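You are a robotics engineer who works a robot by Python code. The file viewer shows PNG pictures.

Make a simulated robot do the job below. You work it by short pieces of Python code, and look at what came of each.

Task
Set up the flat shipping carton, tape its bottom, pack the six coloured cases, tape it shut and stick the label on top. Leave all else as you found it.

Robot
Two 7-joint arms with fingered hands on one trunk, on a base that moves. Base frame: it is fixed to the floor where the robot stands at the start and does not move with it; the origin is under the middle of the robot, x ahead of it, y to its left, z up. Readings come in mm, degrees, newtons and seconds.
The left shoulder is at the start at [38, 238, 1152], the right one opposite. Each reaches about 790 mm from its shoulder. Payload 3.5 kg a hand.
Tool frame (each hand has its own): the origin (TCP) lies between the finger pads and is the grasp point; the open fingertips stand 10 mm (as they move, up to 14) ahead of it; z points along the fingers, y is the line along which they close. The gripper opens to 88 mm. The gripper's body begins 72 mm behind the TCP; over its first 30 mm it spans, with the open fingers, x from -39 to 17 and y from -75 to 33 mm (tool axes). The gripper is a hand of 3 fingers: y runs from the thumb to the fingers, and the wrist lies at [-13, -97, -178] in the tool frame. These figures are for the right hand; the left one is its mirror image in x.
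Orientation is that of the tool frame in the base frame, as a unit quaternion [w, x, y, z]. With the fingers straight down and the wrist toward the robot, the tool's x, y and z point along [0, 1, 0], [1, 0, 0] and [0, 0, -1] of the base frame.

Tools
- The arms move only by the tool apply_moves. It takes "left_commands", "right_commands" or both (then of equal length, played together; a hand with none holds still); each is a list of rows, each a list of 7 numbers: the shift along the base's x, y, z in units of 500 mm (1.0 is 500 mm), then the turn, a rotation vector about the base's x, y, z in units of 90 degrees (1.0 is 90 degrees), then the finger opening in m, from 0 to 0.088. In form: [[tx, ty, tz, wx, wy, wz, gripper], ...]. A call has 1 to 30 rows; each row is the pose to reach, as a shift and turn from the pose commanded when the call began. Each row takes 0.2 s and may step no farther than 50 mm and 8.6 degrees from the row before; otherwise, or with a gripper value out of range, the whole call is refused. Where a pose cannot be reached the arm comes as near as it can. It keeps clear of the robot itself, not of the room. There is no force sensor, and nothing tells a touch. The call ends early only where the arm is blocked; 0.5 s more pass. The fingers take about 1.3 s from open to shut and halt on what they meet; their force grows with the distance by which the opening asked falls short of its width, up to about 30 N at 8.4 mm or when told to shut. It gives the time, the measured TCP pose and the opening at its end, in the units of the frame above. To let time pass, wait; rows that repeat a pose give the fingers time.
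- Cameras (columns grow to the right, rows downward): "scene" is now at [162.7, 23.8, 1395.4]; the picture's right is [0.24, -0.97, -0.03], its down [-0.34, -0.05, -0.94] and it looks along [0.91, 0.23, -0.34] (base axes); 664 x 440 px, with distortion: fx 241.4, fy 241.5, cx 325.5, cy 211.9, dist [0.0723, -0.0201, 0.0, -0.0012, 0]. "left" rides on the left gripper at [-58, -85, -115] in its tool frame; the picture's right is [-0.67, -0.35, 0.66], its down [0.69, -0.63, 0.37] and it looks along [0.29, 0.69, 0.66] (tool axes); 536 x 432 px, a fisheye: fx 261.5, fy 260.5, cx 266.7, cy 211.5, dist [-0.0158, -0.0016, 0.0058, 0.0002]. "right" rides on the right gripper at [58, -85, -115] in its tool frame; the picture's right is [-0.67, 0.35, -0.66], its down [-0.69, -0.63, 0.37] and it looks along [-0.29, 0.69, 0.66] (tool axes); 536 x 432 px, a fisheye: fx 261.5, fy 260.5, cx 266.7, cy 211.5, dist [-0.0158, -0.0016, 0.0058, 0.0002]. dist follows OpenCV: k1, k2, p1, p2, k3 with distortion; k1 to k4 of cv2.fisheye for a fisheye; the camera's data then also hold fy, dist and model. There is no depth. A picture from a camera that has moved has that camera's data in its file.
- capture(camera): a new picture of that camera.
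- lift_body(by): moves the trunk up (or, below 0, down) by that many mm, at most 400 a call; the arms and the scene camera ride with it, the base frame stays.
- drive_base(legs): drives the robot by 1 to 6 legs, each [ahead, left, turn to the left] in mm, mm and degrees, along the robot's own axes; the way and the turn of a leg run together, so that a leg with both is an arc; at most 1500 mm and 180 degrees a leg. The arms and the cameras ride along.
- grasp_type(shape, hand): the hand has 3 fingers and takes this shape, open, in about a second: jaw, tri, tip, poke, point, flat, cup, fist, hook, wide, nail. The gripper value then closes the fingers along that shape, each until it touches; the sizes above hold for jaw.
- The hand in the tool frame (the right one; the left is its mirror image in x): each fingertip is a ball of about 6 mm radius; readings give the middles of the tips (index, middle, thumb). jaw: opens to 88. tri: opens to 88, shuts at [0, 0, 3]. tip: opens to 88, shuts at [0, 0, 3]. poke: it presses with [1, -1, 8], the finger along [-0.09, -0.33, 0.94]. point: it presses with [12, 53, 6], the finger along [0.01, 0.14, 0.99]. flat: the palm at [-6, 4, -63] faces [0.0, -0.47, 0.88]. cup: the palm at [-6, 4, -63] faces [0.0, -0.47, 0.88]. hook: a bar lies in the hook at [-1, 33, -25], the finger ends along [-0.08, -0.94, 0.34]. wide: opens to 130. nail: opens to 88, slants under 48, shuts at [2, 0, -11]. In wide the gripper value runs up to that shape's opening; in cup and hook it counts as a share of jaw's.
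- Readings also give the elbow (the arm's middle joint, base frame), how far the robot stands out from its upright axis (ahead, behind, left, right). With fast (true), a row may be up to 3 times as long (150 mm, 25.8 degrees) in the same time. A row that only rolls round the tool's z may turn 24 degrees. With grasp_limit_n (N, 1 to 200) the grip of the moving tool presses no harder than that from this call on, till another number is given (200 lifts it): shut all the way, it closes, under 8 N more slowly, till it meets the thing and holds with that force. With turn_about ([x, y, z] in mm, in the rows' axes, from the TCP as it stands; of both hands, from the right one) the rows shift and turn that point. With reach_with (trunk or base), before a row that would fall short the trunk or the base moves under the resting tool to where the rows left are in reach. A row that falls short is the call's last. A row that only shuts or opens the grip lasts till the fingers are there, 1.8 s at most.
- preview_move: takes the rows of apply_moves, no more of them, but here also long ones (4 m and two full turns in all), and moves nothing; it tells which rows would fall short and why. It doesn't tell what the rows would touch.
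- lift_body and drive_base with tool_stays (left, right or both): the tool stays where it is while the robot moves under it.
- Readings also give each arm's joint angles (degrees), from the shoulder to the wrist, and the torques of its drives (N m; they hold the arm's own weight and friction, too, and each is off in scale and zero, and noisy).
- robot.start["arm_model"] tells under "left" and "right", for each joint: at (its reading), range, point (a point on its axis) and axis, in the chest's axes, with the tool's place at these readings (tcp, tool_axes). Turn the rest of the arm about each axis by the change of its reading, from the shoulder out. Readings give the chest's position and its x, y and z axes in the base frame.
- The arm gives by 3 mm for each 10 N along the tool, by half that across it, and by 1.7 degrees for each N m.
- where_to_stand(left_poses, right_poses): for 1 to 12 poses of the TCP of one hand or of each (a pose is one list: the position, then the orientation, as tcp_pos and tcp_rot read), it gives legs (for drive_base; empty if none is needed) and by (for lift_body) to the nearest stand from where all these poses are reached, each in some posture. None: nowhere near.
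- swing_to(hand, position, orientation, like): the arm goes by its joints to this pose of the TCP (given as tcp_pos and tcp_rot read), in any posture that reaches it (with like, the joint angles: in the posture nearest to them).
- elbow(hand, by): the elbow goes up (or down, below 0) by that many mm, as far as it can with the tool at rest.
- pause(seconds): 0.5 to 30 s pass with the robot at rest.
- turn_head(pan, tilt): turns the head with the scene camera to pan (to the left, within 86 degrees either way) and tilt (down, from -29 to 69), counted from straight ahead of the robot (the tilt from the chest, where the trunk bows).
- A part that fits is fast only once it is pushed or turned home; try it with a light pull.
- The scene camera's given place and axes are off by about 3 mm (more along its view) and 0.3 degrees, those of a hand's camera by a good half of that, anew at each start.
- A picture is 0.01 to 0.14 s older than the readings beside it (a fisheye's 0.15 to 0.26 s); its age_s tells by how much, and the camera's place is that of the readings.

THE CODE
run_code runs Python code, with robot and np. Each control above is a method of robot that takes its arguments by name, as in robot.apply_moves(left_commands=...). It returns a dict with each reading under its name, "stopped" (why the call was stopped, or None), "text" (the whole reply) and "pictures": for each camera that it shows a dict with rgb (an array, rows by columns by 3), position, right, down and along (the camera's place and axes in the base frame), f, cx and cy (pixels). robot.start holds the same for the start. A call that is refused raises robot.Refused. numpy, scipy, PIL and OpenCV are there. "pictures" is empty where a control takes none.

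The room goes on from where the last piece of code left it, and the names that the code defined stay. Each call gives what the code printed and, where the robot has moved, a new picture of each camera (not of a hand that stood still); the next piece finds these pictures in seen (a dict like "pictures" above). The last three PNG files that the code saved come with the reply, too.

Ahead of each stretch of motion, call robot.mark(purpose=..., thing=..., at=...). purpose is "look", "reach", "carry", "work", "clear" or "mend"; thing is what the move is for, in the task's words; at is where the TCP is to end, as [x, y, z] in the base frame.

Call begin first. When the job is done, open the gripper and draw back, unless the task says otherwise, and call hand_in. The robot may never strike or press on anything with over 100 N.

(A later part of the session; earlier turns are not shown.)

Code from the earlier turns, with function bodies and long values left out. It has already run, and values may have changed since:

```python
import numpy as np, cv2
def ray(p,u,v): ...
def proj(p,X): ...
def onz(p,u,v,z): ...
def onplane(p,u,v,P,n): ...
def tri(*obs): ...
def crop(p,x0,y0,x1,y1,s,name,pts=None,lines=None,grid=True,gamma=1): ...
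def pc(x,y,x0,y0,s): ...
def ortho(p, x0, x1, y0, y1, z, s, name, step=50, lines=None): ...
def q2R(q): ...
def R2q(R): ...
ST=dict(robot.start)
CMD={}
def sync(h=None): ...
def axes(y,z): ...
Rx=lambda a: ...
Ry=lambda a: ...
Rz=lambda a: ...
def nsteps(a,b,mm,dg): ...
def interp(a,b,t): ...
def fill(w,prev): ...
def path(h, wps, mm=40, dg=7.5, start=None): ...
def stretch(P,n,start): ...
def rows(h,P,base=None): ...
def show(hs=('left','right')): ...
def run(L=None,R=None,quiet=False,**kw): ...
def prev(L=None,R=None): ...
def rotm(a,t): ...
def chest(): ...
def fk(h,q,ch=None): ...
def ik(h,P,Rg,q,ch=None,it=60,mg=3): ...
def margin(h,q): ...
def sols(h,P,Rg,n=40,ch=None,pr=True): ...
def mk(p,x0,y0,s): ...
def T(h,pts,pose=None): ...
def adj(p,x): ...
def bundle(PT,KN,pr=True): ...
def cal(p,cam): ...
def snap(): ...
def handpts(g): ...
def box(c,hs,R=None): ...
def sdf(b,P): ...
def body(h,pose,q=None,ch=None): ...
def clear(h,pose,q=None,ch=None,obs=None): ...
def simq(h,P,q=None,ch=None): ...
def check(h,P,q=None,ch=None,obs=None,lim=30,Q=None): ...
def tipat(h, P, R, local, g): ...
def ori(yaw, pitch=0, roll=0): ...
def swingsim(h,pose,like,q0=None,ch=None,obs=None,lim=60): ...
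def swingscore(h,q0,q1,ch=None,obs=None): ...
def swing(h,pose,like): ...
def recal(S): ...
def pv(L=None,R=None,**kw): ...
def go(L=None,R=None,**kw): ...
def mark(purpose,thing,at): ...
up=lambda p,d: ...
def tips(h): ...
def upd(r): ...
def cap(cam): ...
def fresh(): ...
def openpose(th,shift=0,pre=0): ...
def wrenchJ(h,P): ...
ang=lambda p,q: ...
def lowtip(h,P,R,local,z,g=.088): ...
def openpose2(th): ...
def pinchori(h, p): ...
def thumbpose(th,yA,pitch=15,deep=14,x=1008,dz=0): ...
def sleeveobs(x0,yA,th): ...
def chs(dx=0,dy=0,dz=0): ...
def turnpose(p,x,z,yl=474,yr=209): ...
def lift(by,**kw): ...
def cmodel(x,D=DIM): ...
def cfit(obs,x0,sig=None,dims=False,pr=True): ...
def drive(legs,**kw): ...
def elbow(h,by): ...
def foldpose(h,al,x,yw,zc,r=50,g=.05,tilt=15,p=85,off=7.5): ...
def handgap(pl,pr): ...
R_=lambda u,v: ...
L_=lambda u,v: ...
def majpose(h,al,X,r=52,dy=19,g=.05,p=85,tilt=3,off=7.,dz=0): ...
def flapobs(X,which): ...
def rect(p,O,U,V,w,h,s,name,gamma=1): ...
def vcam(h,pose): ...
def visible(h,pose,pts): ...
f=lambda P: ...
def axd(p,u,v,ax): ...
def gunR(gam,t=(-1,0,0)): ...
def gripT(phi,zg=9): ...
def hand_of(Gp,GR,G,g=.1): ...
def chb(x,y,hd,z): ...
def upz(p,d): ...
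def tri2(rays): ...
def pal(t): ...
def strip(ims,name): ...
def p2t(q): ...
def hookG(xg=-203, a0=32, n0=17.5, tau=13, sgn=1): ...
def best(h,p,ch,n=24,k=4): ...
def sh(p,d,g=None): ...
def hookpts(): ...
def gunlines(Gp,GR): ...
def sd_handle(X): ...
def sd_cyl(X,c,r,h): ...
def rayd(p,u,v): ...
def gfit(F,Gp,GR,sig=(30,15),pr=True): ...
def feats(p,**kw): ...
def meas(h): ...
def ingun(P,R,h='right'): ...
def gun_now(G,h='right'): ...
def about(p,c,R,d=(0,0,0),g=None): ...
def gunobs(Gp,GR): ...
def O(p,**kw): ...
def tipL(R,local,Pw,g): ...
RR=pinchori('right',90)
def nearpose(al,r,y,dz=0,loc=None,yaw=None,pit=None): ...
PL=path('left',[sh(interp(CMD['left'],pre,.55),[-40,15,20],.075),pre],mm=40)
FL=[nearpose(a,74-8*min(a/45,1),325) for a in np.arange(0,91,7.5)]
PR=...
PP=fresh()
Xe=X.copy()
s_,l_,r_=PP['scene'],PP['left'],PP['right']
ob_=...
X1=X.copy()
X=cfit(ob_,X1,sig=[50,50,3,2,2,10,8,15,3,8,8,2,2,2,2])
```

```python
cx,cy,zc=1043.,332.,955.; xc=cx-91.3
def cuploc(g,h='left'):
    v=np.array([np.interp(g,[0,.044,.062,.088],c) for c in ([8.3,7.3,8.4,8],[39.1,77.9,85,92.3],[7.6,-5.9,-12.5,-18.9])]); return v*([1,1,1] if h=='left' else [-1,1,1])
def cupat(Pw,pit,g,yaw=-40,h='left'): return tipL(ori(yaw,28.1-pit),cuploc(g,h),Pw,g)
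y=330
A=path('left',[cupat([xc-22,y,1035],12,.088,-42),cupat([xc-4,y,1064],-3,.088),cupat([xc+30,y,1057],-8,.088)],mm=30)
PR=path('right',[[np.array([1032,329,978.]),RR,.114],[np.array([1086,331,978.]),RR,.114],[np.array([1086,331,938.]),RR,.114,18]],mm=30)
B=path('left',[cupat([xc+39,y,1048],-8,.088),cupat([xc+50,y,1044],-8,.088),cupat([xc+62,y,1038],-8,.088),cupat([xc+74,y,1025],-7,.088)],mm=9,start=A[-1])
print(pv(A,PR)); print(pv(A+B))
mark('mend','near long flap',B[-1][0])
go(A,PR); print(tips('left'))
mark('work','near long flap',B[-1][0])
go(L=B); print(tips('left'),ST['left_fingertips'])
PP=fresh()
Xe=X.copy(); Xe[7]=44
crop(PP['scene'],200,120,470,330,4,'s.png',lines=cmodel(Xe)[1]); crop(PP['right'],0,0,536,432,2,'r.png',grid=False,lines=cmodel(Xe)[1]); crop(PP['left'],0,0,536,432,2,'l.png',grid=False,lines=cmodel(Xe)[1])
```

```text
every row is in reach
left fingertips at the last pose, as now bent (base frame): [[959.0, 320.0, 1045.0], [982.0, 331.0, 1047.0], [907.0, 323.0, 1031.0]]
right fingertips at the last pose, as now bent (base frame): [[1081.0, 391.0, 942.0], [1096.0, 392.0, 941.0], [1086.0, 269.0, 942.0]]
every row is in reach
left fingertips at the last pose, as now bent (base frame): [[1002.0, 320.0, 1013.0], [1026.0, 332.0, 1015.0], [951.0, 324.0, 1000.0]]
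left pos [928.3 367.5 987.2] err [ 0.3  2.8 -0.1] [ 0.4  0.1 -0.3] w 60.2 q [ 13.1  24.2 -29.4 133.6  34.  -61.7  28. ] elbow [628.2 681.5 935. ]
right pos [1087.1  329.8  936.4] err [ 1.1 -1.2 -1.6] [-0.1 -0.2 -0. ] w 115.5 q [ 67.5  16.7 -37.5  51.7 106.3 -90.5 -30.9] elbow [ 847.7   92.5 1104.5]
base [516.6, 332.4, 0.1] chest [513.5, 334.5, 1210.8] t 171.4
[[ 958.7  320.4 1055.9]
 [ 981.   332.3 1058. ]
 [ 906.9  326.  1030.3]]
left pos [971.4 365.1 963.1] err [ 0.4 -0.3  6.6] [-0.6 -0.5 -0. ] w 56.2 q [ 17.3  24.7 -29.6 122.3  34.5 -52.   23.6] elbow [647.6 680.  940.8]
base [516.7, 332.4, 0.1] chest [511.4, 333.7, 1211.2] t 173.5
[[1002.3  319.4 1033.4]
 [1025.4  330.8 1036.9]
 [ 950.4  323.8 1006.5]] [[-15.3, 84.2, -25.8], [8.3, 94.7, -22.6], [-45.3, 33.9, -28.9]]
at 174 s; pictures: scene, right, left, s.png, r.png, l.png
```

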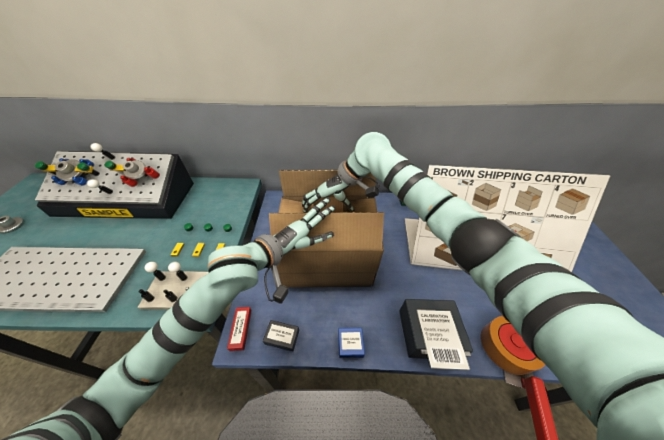

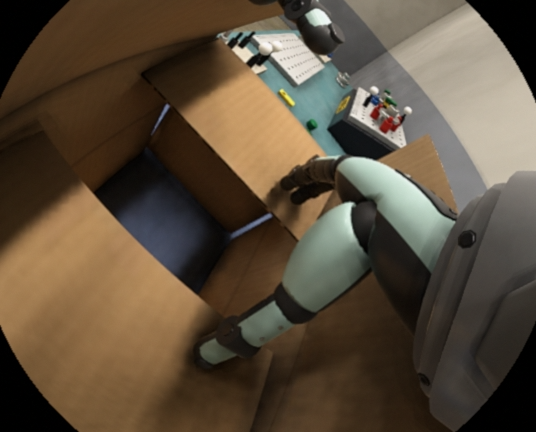

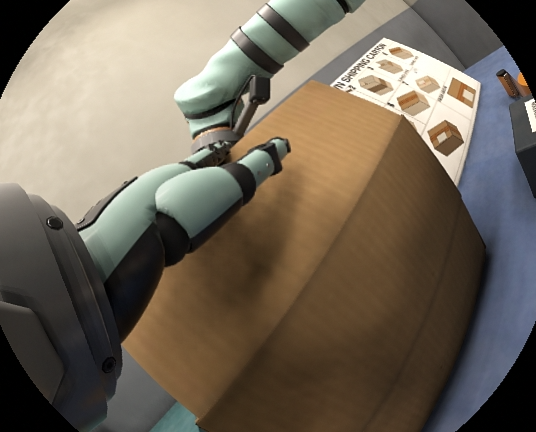

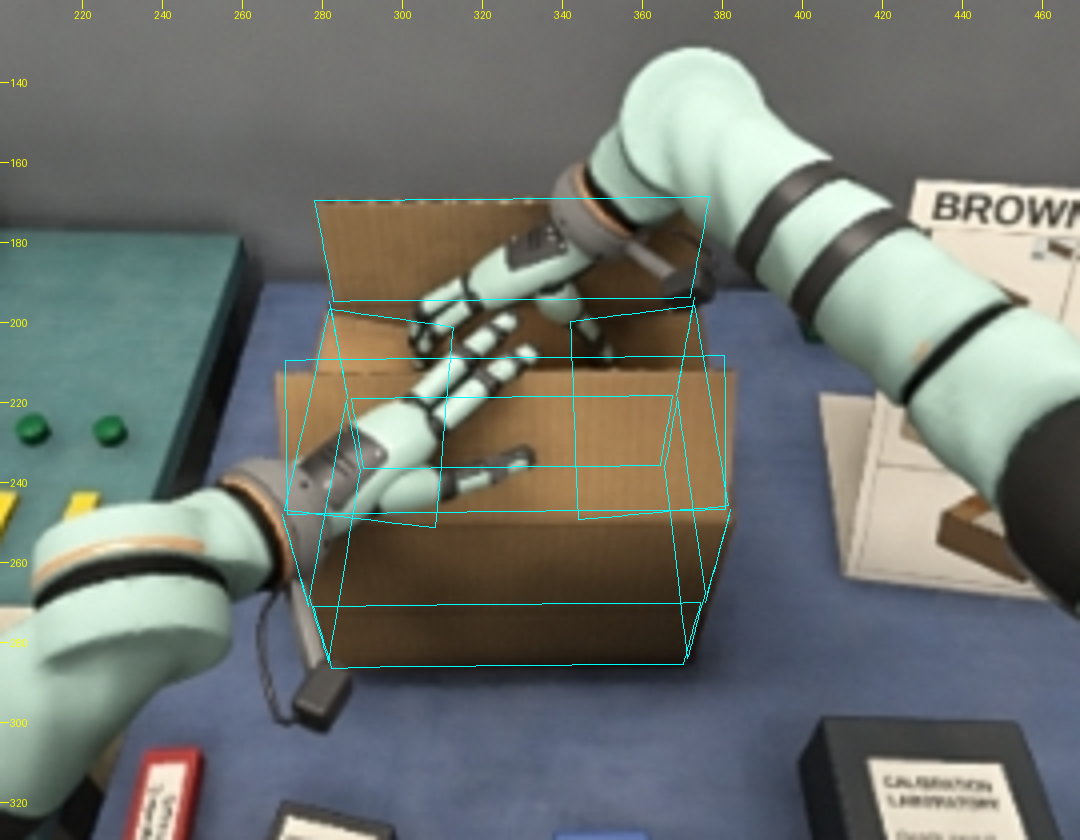

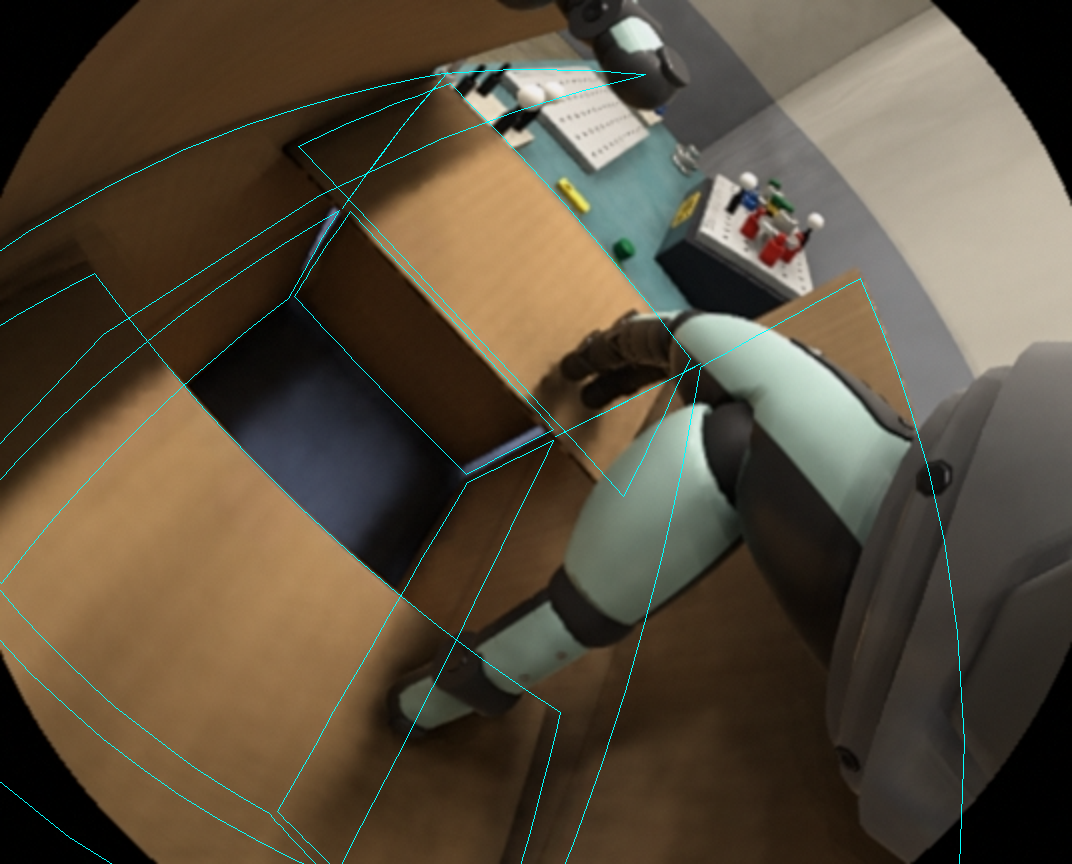

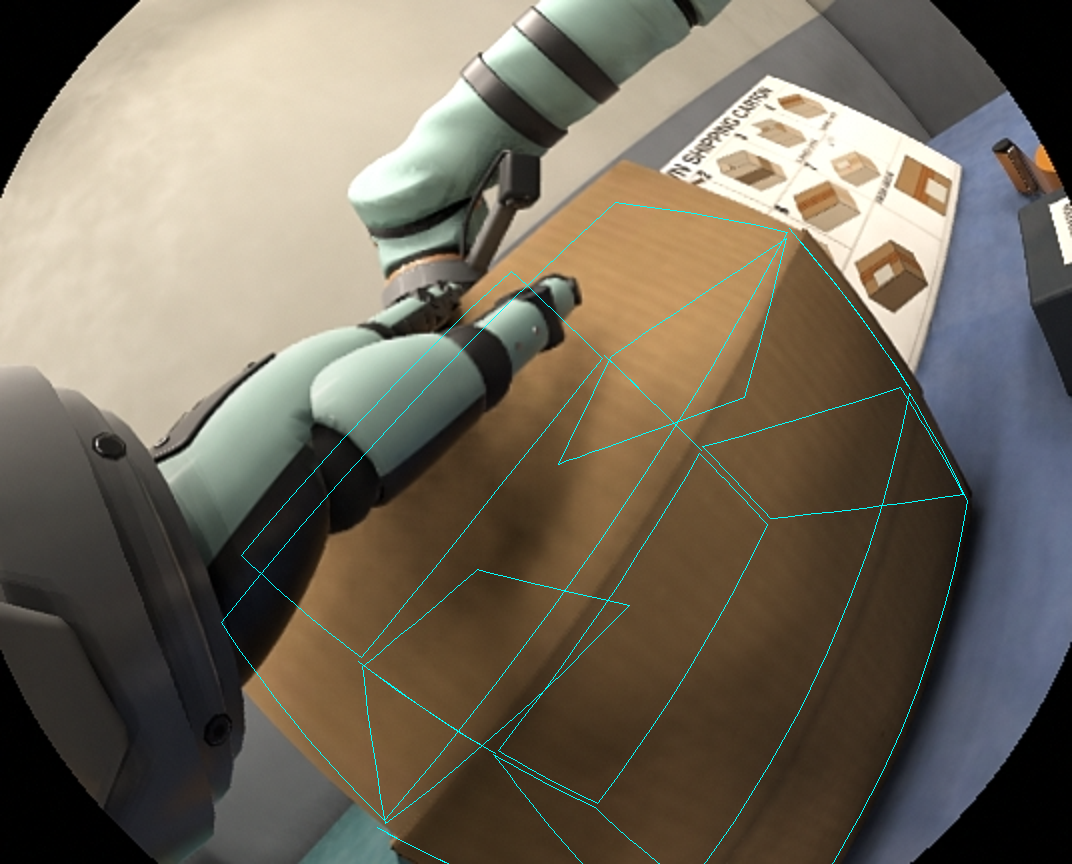

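```python
B=path('left',[cupat([xc+85,y,1020],-6,.088),cupat([xc+89,y,1008],-4,.088),cupat([xc+88,y,996],-1,.082)],mm=8)
go(L=B); print(tips('left'),ST['left_fingertips'])
PP=fresh()
Xe=X.copy(); Xe[7]=60
crop(PP['scene'],200,120,470,330,4,'s.png',lines=cmodel(Xe)[1]); crop(PP['right'],0,0,536,432,2,'r.png',grid=False,lines=cmodel(Xe)[1])
```

```text
left pos [981.9 370.7 941.2] err [1.6 1.5 4.5] [-0.4 -0.2  0.4] w 59.8 q [ 20.4  25.  -30.3 118.8  38.1 -58.1  26. ] elbow [665.8 680.6 948.5]
base [516.7, 332.4, 0.1] chest [512.7, 333.9, 1211.5] t 175.0
[[1019.3  320.7 1002.6]
 [1041.5  332.  1001.2]
 [ 964.9  326.2  983.2]] [[-14.9, 83.0, -23.5], [8.0, 91.0, -17.5], [-45.3, 33.9, -28.9]]
at 175 s; pictures: scene, left, s.png, r.png
```

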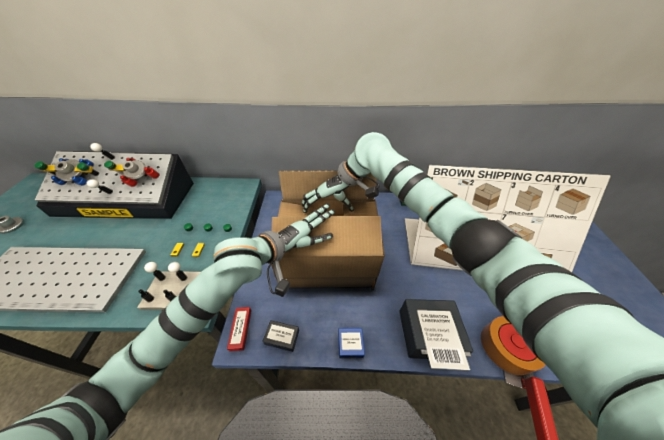

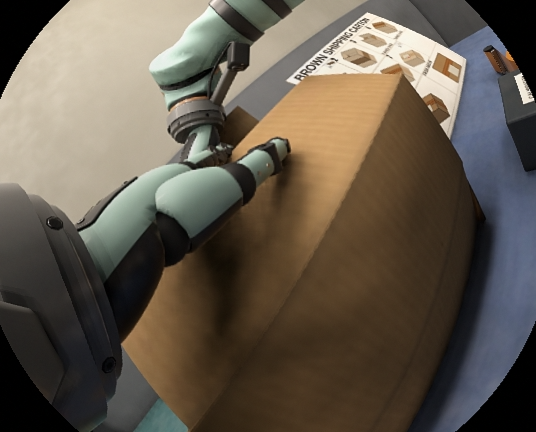

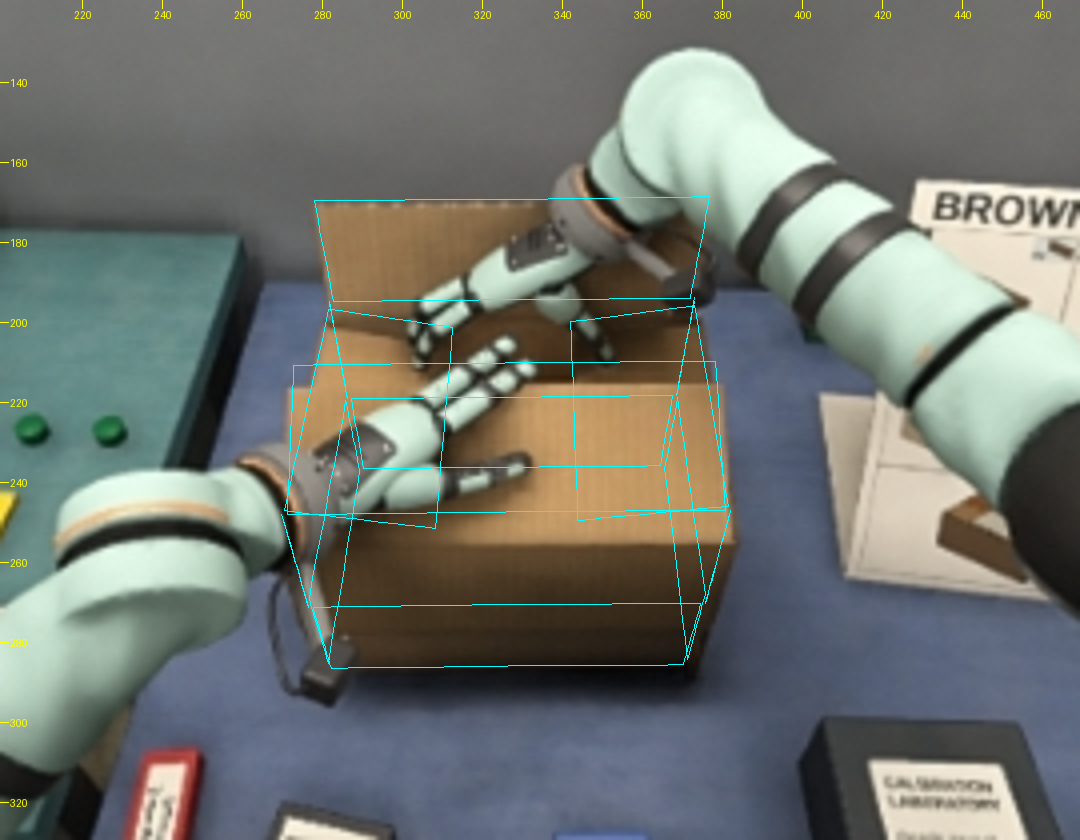

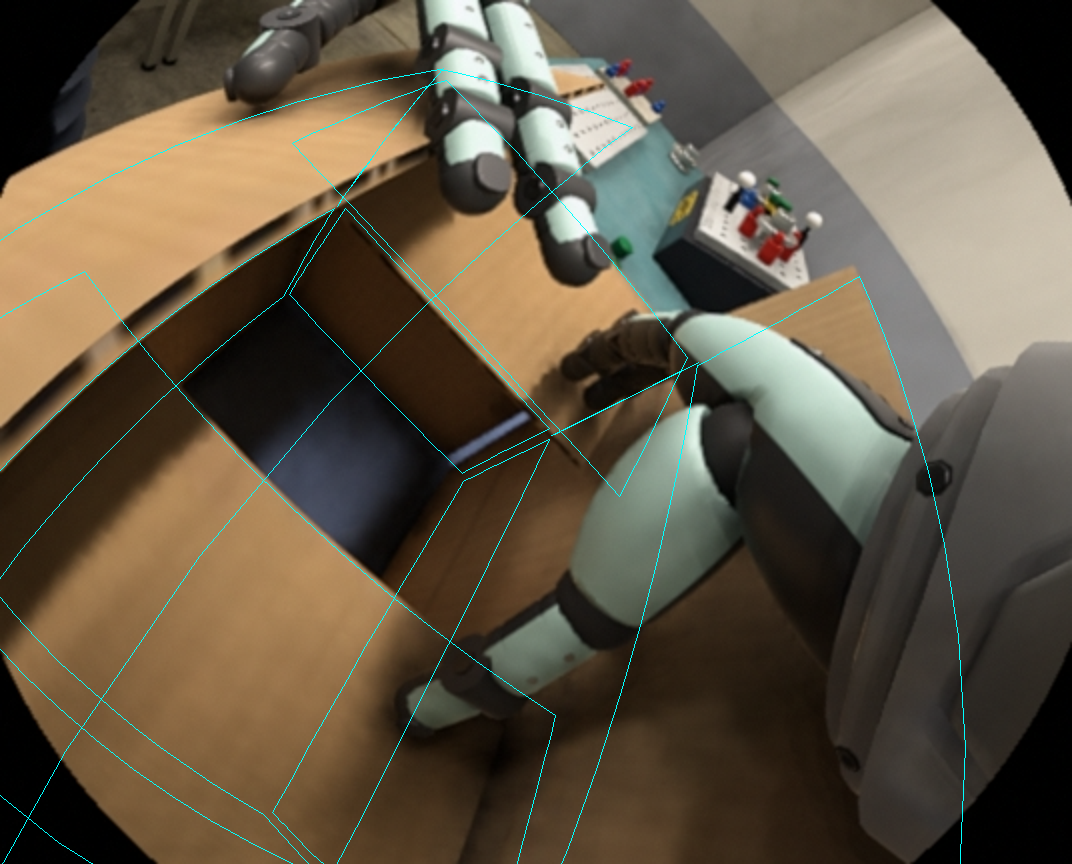

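```python
s_,l_,r_=PP['scene'],PP['left'],PP['right']
crop(s_,255,160,400,305,7,'s.png',gamma=.6); crop(l_,100,40,536,432,2,'l.png',gamma=.6)
ob_=O(s_,Nul=(271.3,216.5),Nur=(380.5,215.5),Ful=(279,170.5),Nulc=(270,256),Nurc=(383,255))+O(l_,Nur=(302,76),Nurc=(402,74),Nulc=(191,425))+O(r_,Ful=(428,133),Luf=(289,232))
X1=X.copy(); X1[0]-=15; X1[7]=60
X=cfit(ob_,X1,sig=[50,50,3,3,3,10,8,15,10,8,8,20,20,2,2])
```

```text
pos [1024.6  330.5  903.1] rot [ 0.2 -0.6  0.9] skew -2.5 flaps [ 55.8  -8.2 102.8 101.    1.6   0.    0.5   0. ]
res {'Nuls': 0.5, 'Nurs': 0.2, 'Fuls': 0.1, 'Nulcs': 0.7, 'Nurcs': 0.7, 'Nurl': 3.5, 'Nurcl': 3.5, 'Nulcl': 1.4, 'Fulr': 0.1, 'Lufr': 0.7}
at 175 s; pictures: s.png, l.png
```

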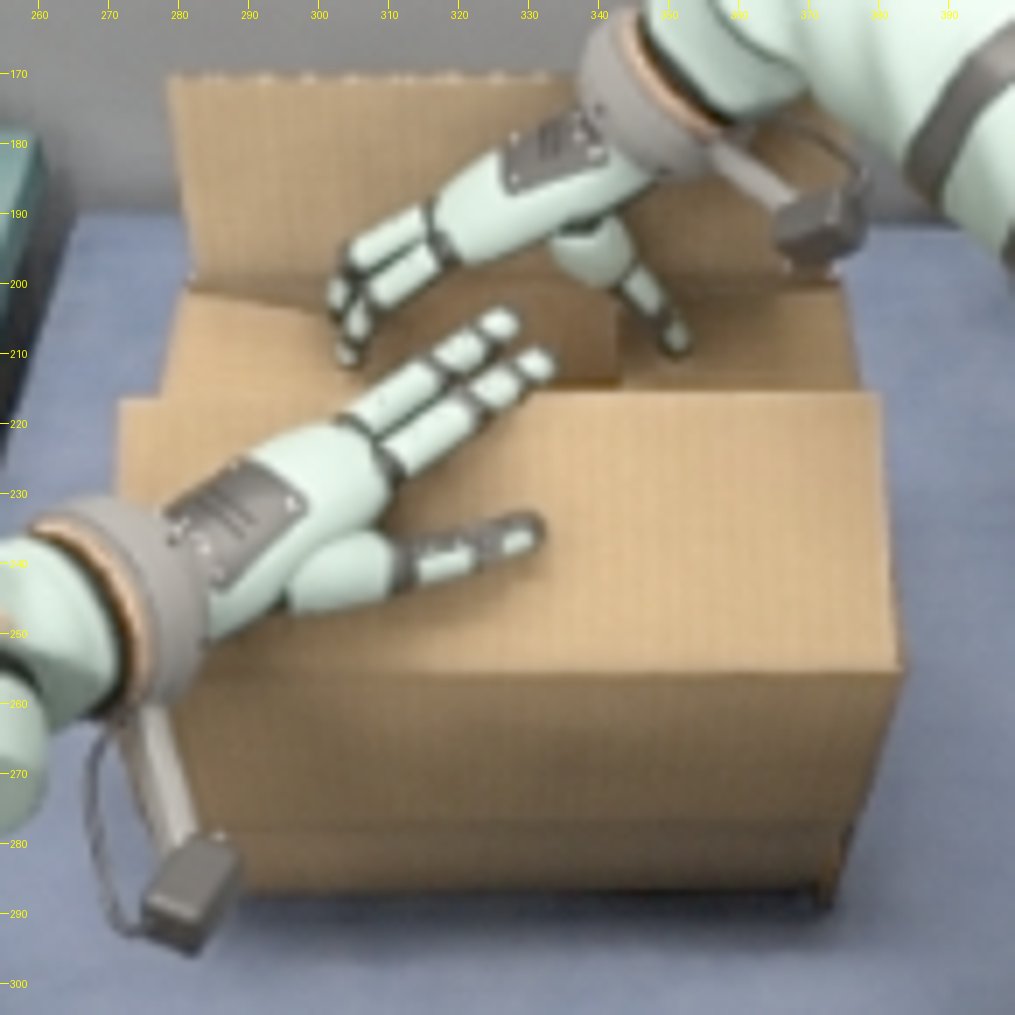

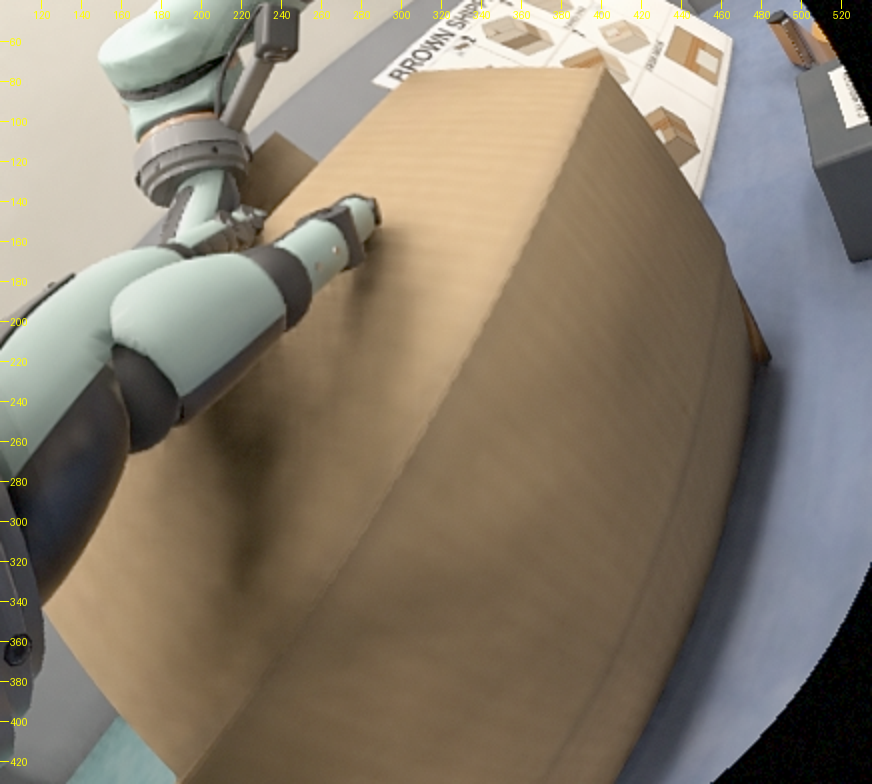

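```python
xc=933.8
def rnear(al,r=70,dx=0,dz=0,g=.038):
    t=np.radians(al); return tipat('right',[xc+dx+r*np.sin(t)-7.5*np.cos(t),272,zc+r*np.cos(t)+7.5*np.sin(t)+dz],RR,[-9,g*500+6,3.5],g)
a=CMD['right']
PR=path('right',[sh(a,[-8,-6,45],.10),[np.array([1045,275,1040.]),RR,.06],sh(rnear(54),[0,0,22]),rnear(56)+[12]],mm=32)
PR2=[rnear(al,dx=7*(al-56)/34,dz=-3.5*(al-56)/34) for al in(61,67,73,79,85,90)]
print(rnear(56)[0],PR2[-1][0],[handgap(CMD['left'],p)[0] for p in PR]); print(pv(R=PR+PR2))
mark('work','near long flap',PR2[-1][0])
go(R=PR+PR2); print(tips('right'),tips('left')); show(['left'])
PP=fresh()
Xe=X.copy(); Xe[7]=90; Xe[0]+=7; Xe[8]=0; Xe[9]=Xe[10]=90
crop(PP['scene'],200,120,470,330,4,'s.png',lines=cmodel(Xe)[1],gamma=.7); crop(PP['right'],0,0,536,432,2,'r.png',grid=True); crop(PP['left'],0,0,536,432,2,'l.png',gamma=.7)
```

```text
[ 978.6  247.  1003.9] [1001.8  247.   962.5] [49, 50, 38, 42, 58, 53, 57, 66, 60, 55]
every row is in reach
right fingertips at the last pose, as now bent (base frame): [[995.0, 308.0, 968.0], [1010.0, 309.0, 967.0], [1001.0, 183.0, 968.0]]
right pos [1002.1  246.1  963.4] err [ 0.3 -0.9  0.9] [ 0.1 -0.1  0. ] w 39.0 q [ 52.9  37.1 -35.8  90.5 112.8 -95.2 -14. ] elbow [ 802.7  -33.6 1071.3]
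base [516.6, 332.4, 0.1] chest [512.5, 333.8, 1211.5] t 178.7
[[ 997.1  270.9  960.2]
 [1010.5  270.9  960.6]
 [1001.5  219.8  961.2]] [[1015.8  318.5  993.1]
 [1040.3  329.5  998.1]
 [ 963.7  324.1  979.9]]
left pos [980.9 369.  938.4] err [ 0.6 -0.2  1.7] [ 0.2 -0.2  0.2] w 56.8 q [ 20.3  25.2 -30.6 118.5  38.  -57.8  25.5] elbow [665.7 681.2 948.5]
base [516.6, 332.4, 0.1] chest [512.5, 333.8, 1211.5] t 178.7
at 179 s; pictures: scene, right, left, s.png, r.png, l.png
```

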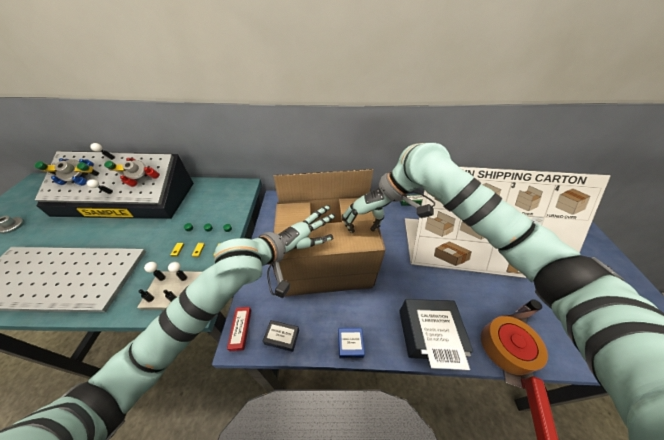

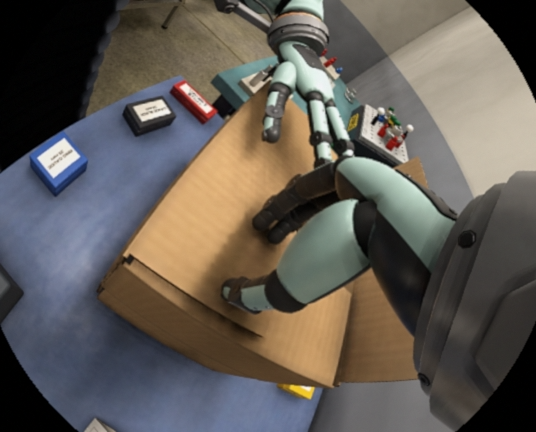

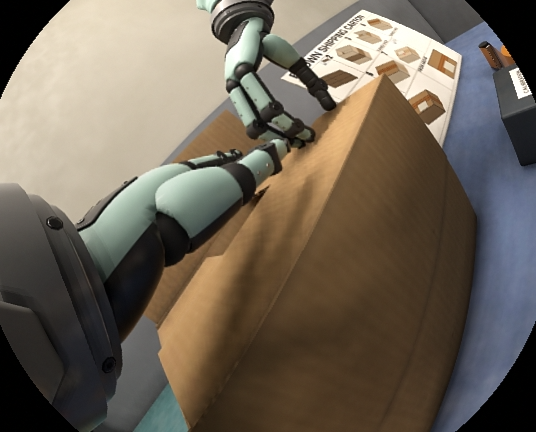

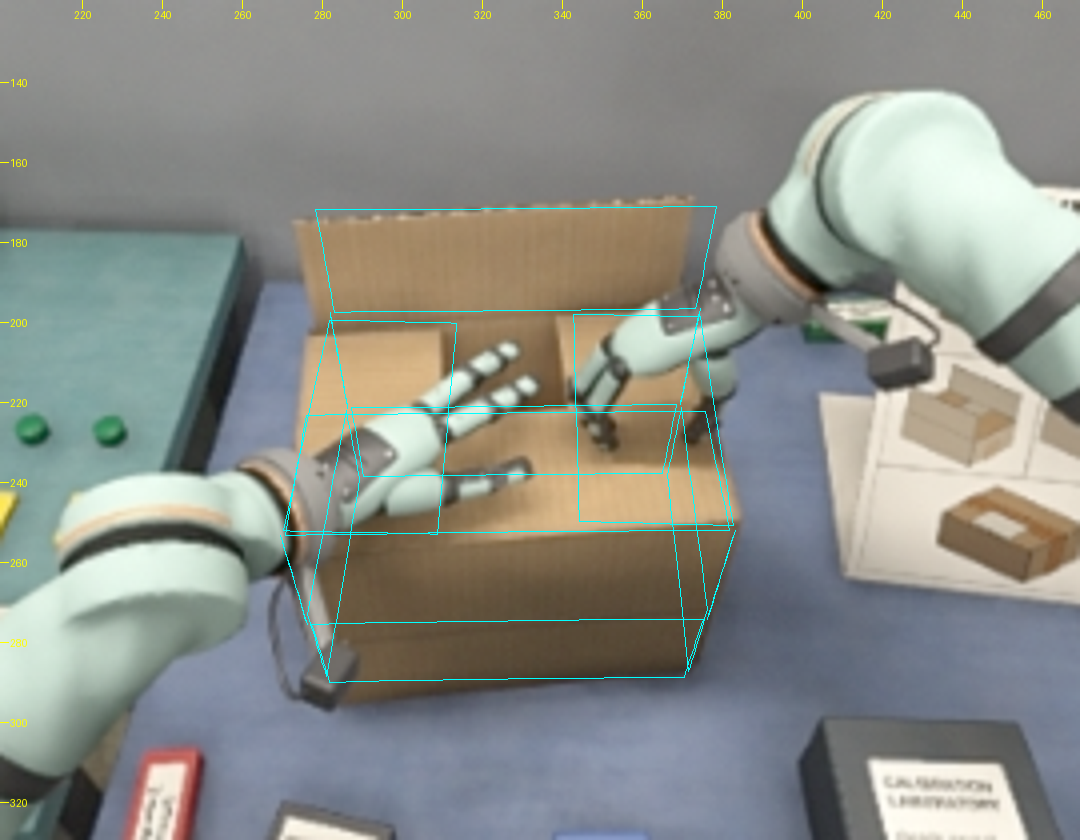

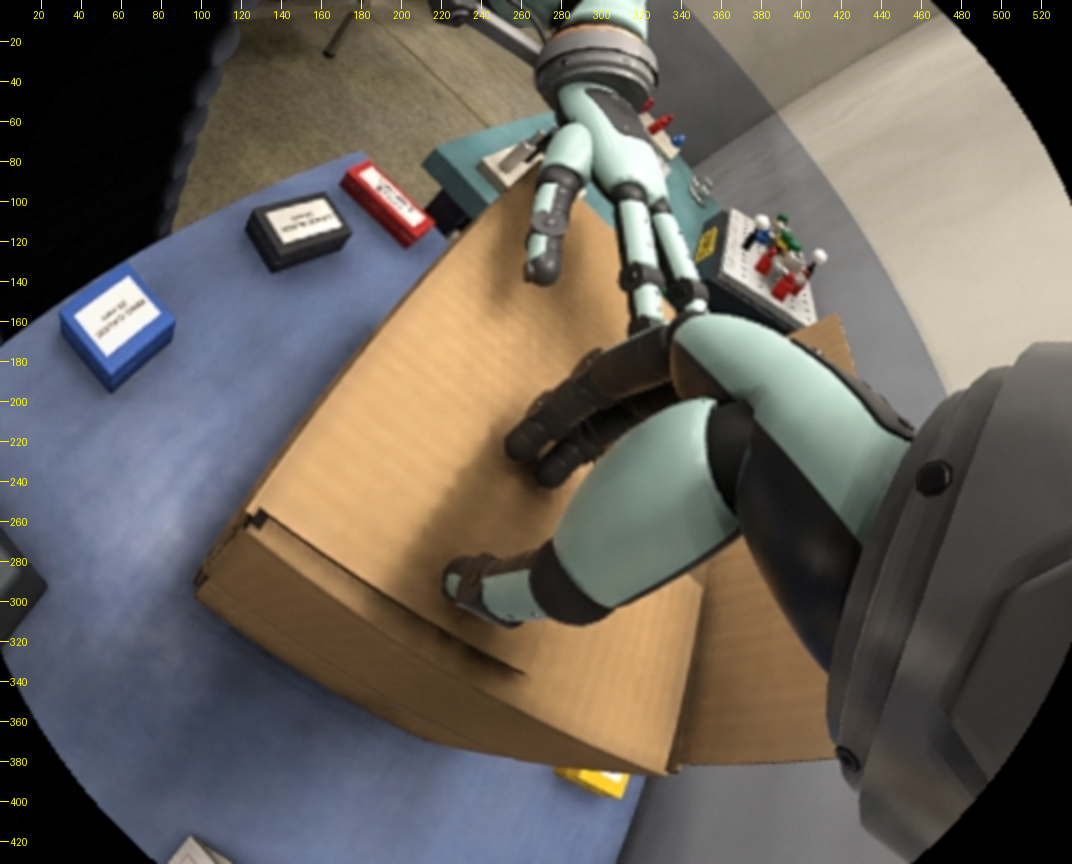

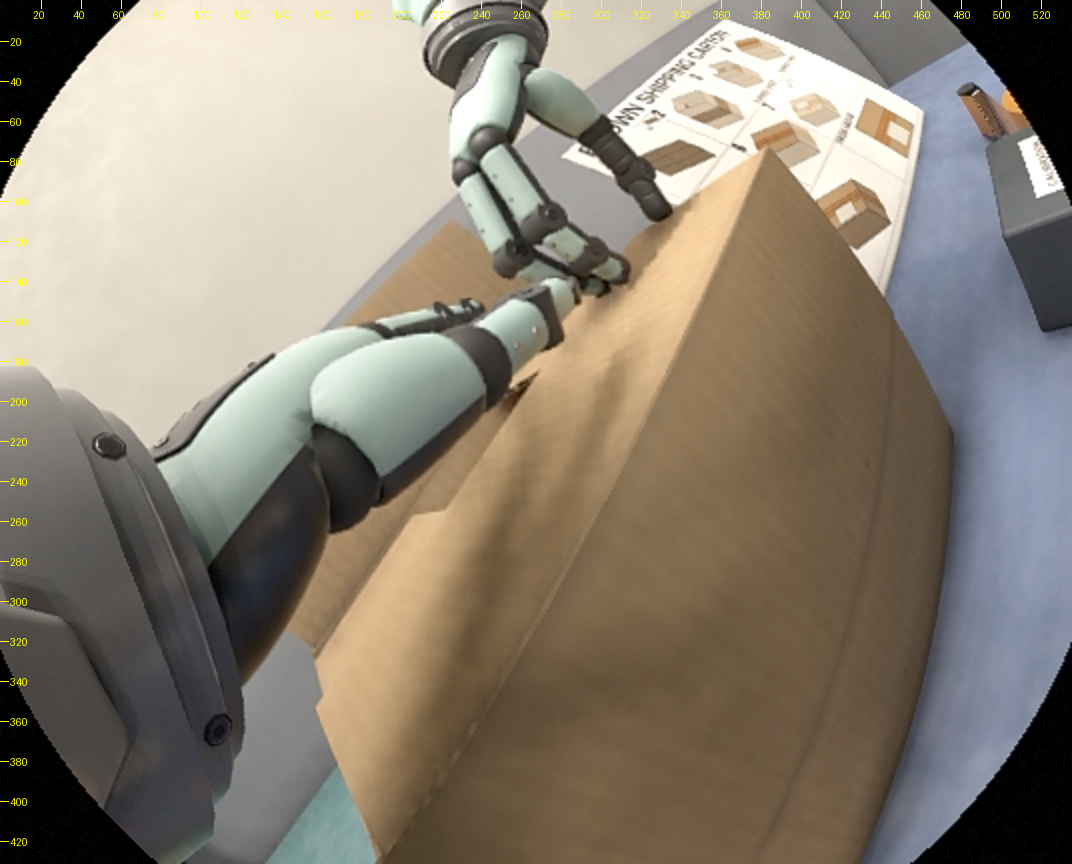

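```python
s_,l_,r_=PP['scene'],PP['left'],PP['right']
ob_=O(s_,Ful=(273,174.5),Fur=(373,168.5),Nurc=(383.5,250),Ndl=(283,295),Fulc=(277.5,202))+O(r_,Nur=(261,336),Nurc=(129,256),Furc=(338,382),Ful=(417,157),Rdn=(97,297))+O(l_,Nul=(158,354),Nurc=(384,73),Ndr=(476,215),Fur=(226,109))
X1=X.copy(); X1[7]=88; X1[8]=0; X1[9]=X1[10]=90; X1[5]=4
X=cfit(ob_,X1,sig=[50,50,3,3,3,10,8,15,10,8,8,10,10,3,3])
CP,_=cmodel(X); print({k:CP[k].round(1) for k in('Nul','Nur','Nulc','Nurc','Fulc','Furc','Ful','Fur')})
crop(s_,255,160,400,305,7,'s.png',gamma=.6,lines=cmodel(X)[1])
```

```text
pos [1025.1  334.2  903.3] rot [0.6 0.2 6. ] skew -1.8 flaps [89.  -2.1 90.  90.   3.4  0.   0.5 -0.3]
res {'Fuls': 0.5, 'Furs': 0.8, 'Nurcs': 0.2, 'Ndls': 0.6, 'Fulcs': 0.7, 'Nurr': 2.7, 'Nurcr': 3.1, 'Furcr': 4.0, 'Fulr': 4.2, 'Rdnr': 1.0, 'Null': 1.3, 'Nurcl': 1.2, 'Ndrl': 3.6, 'Furl': 2.1}
{'Nul': array([1009.4,  462.1,  957.7]), 'Nur': array([1035.8,  210.5,  955.1]), 'Nulc': array([920.9, 452.8, 956.5]), 'Nurc': array([947.3, 201.2, 953.9]), 'Fulc': array([1103.4,  466.2,  955.8]), 'Furc': array([1129.8,  214.6,  953.2]), 'Ful': array([1107.1,  465.6, 1044.7]), 'Fur': array([1133.5,  214. , 1042.1])}
at 179 s; pictures: s.png
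```

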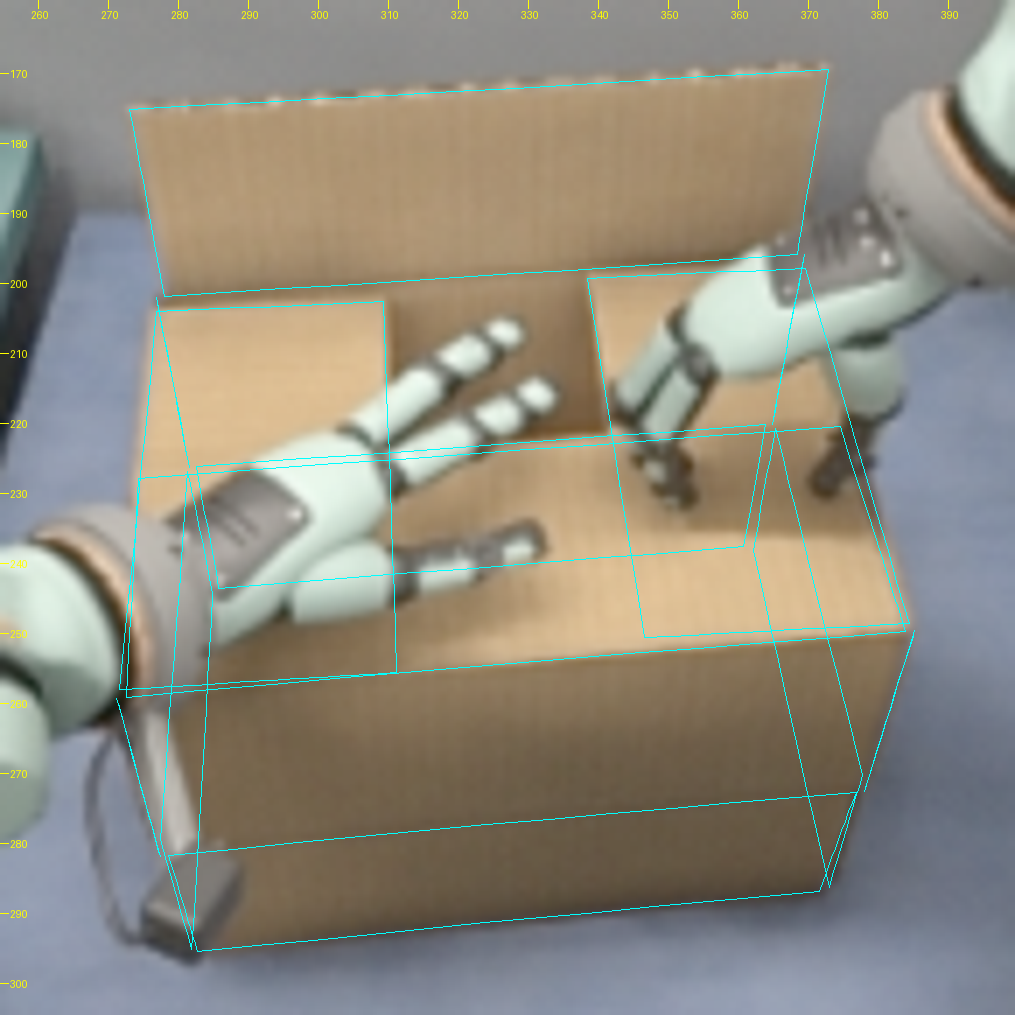

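```python
C0=np.array([1025.3,334.2,0.]); cyaw=6.
def cw(u,v,z): return C0+Rz(cyaw).apply([u,v,z])
def farpose(al,ex,v=8,du=26):
    t=np.radians(al); f=np.clip((al-50)/40,0,1); g=.088-.026*f; pit=12-2*f
    return cupat(cw(91.75-89*np.sin(t)+du,v,955+89*np.cos(t)+1.5*np.sin(t)+(-2*(1-f)+6*f)-ex),pit,g,-40+cyaw)
A=path('left',[cupat(cw(50,4,1050),8,.088,-36),cupat(cw(92,8,1064),12,.088,-34),farpose(-2,-6)+[14]],mm=30)
B=[farpose(a,e) for a,e in((-2,0),(-1,4),(5,6),(12,7),(19,8),(26,8),(33,7),(40,6),(47,5))]
print(pv(A+B))
mark('work','far long flap',farpose(90,4)[0])
go(L=A+B); print(tips('left'),ST['left_fingertips']); show(['right'])
PP=fresh(); Xe=X.copy(); Xe[8]=47
crop(PP['scene'],200,120,470,330,4,'s.png',lines=cmodel(Xe)[1],gamma=.7); crop(PP['right'],0,0,536,432,2,'r.png',lines=cmodel(Xe)[1]); 
```

```text
every row is in reach
left fingertips at the last pose, as now bent (base frame): [[1053.0, 335.0, 1006.0], [1076.0, 348.0, 1009.0], [999.0, 337.0, 1003.0]]
left pos [1002.3  386.   970.3] err [-0.9 -1.7  4.3] [-1.  -1.6 -0.3] w 55.1 q [ 31.6  24.5 -27.5 117.5  49.5 -83.7  40.7] elbow [721.4 671.2 973.7]
base [516.6, 332.4, 0.1] chest [511.6, 334.8, 1210.6] t 182.6
[[1050.1  331.2 1013.2]
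 [1073.5  347.9 1016.3]
 [ 996.   335.4 1008.2]] [[-18.3, 80.2, -19.1], [8.7, 90.6, -19.0], [-45.3, 33.9, -28.9]]
right pos [1001.8  246.3  963.2] err [ 0.  -0.7  0.7] [ 0.  -0.2 -0.1] w 38.7 q [ 52.9  37.1 -35.8  90.4 112.7 -95.2 -14. ] elbow [ 802.7  -33.6 1071.3]
base [516.6, 332.4, 0.1] chest [511.6, 334.8, 1210.6] t 182.6
at 183 s; pictures: scene, left, s.png, r.png
```

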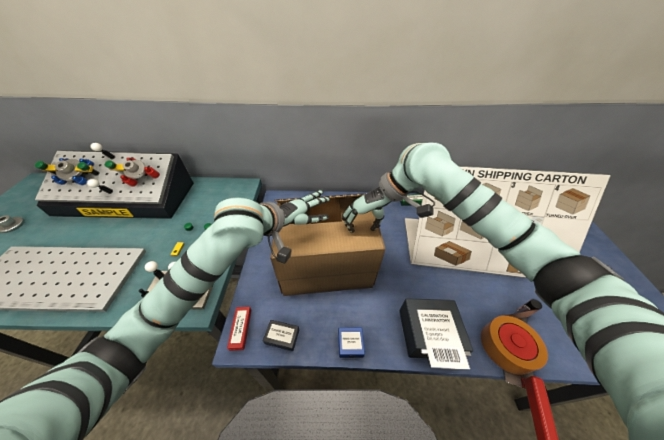

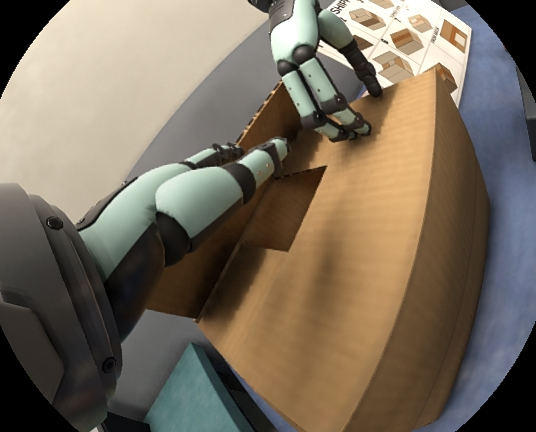

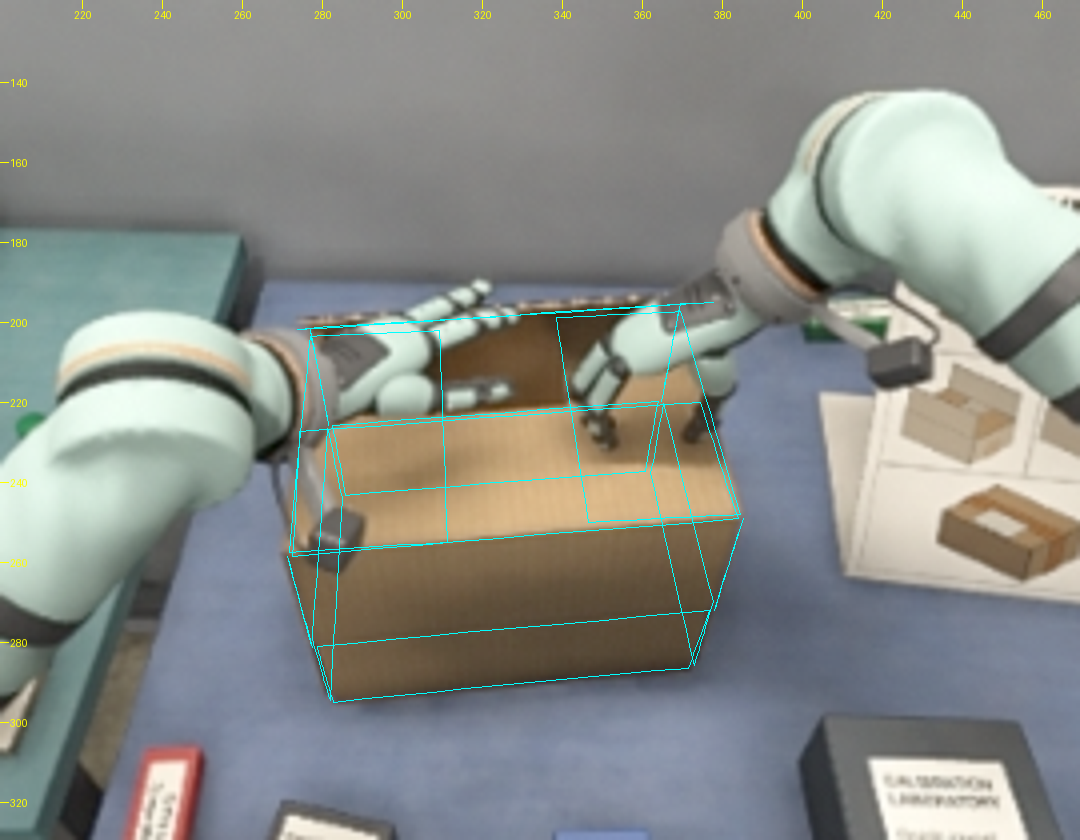

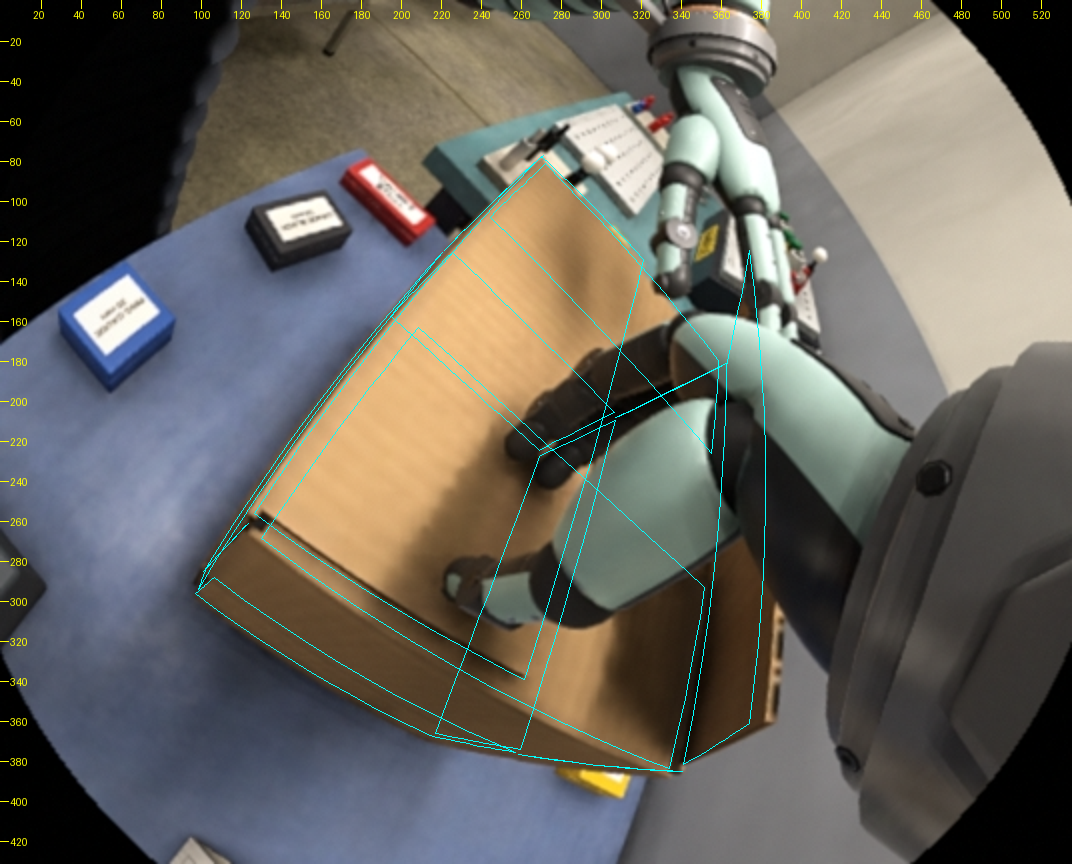

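```python
B=[farpose(a,e,du=d) for a,e,d in((54,5,26),(61,5,26),(68,4.5,25.5),(75,4,25),(82,4,25),(87,4,25),(90,4,25))]
go(L=B); print(tips('left'),ST['left_fingertips']); show(['right'])
PP=fresh(); Xe=X.copy(); Xe[8]=90
crop(PP['scene'],255,160,400,305,7,'s.png',gamma=.6); crop(PP['right'],0,0,536,432,2,'r.png',lines=cmodel(Xe)[1]); crop(PP['left'],0,0,536,432,2,'l.png',gamma=.7)
```

```text
left pos [983.3 381.2 923.5] err [-0.3  0.1  3.3] [-0.3 -1.  -0.3] w 50.4 q [ 24.4  23.9 -31.6 117.5  39.7 -74.3  37.3] elbow [683. 672. 954.]
base [516.6, 332.4, 0.1] chest [512.1, 334.3, 1210.6] t 184.6
[[1028.5  329.1  962.3]
 [1052.8  344.3  964.5]
 [ 976.3  330.9  961.6]] [[-17.3, 75.7, -15.0], [9.0, 87.3, -13.1], [-45.3, 33.9, -28.9]]
right pos [1002.   245.9  963.2] err [ 0.2 -1.1  0.7] [ 0.  -0.1 -0.1] w 39.2 q [ 53.   37.1 -35.8  90.4 112.7 -95.2 -13.9] elbow [ 802.7  -33.6 1071.3]
base [516.6, 332.4, 0.1] chest [512.1, 334.3, 1210.6] t 184.6
at 185 s; pictures: scene, left, s.png, r.png, l.png
```

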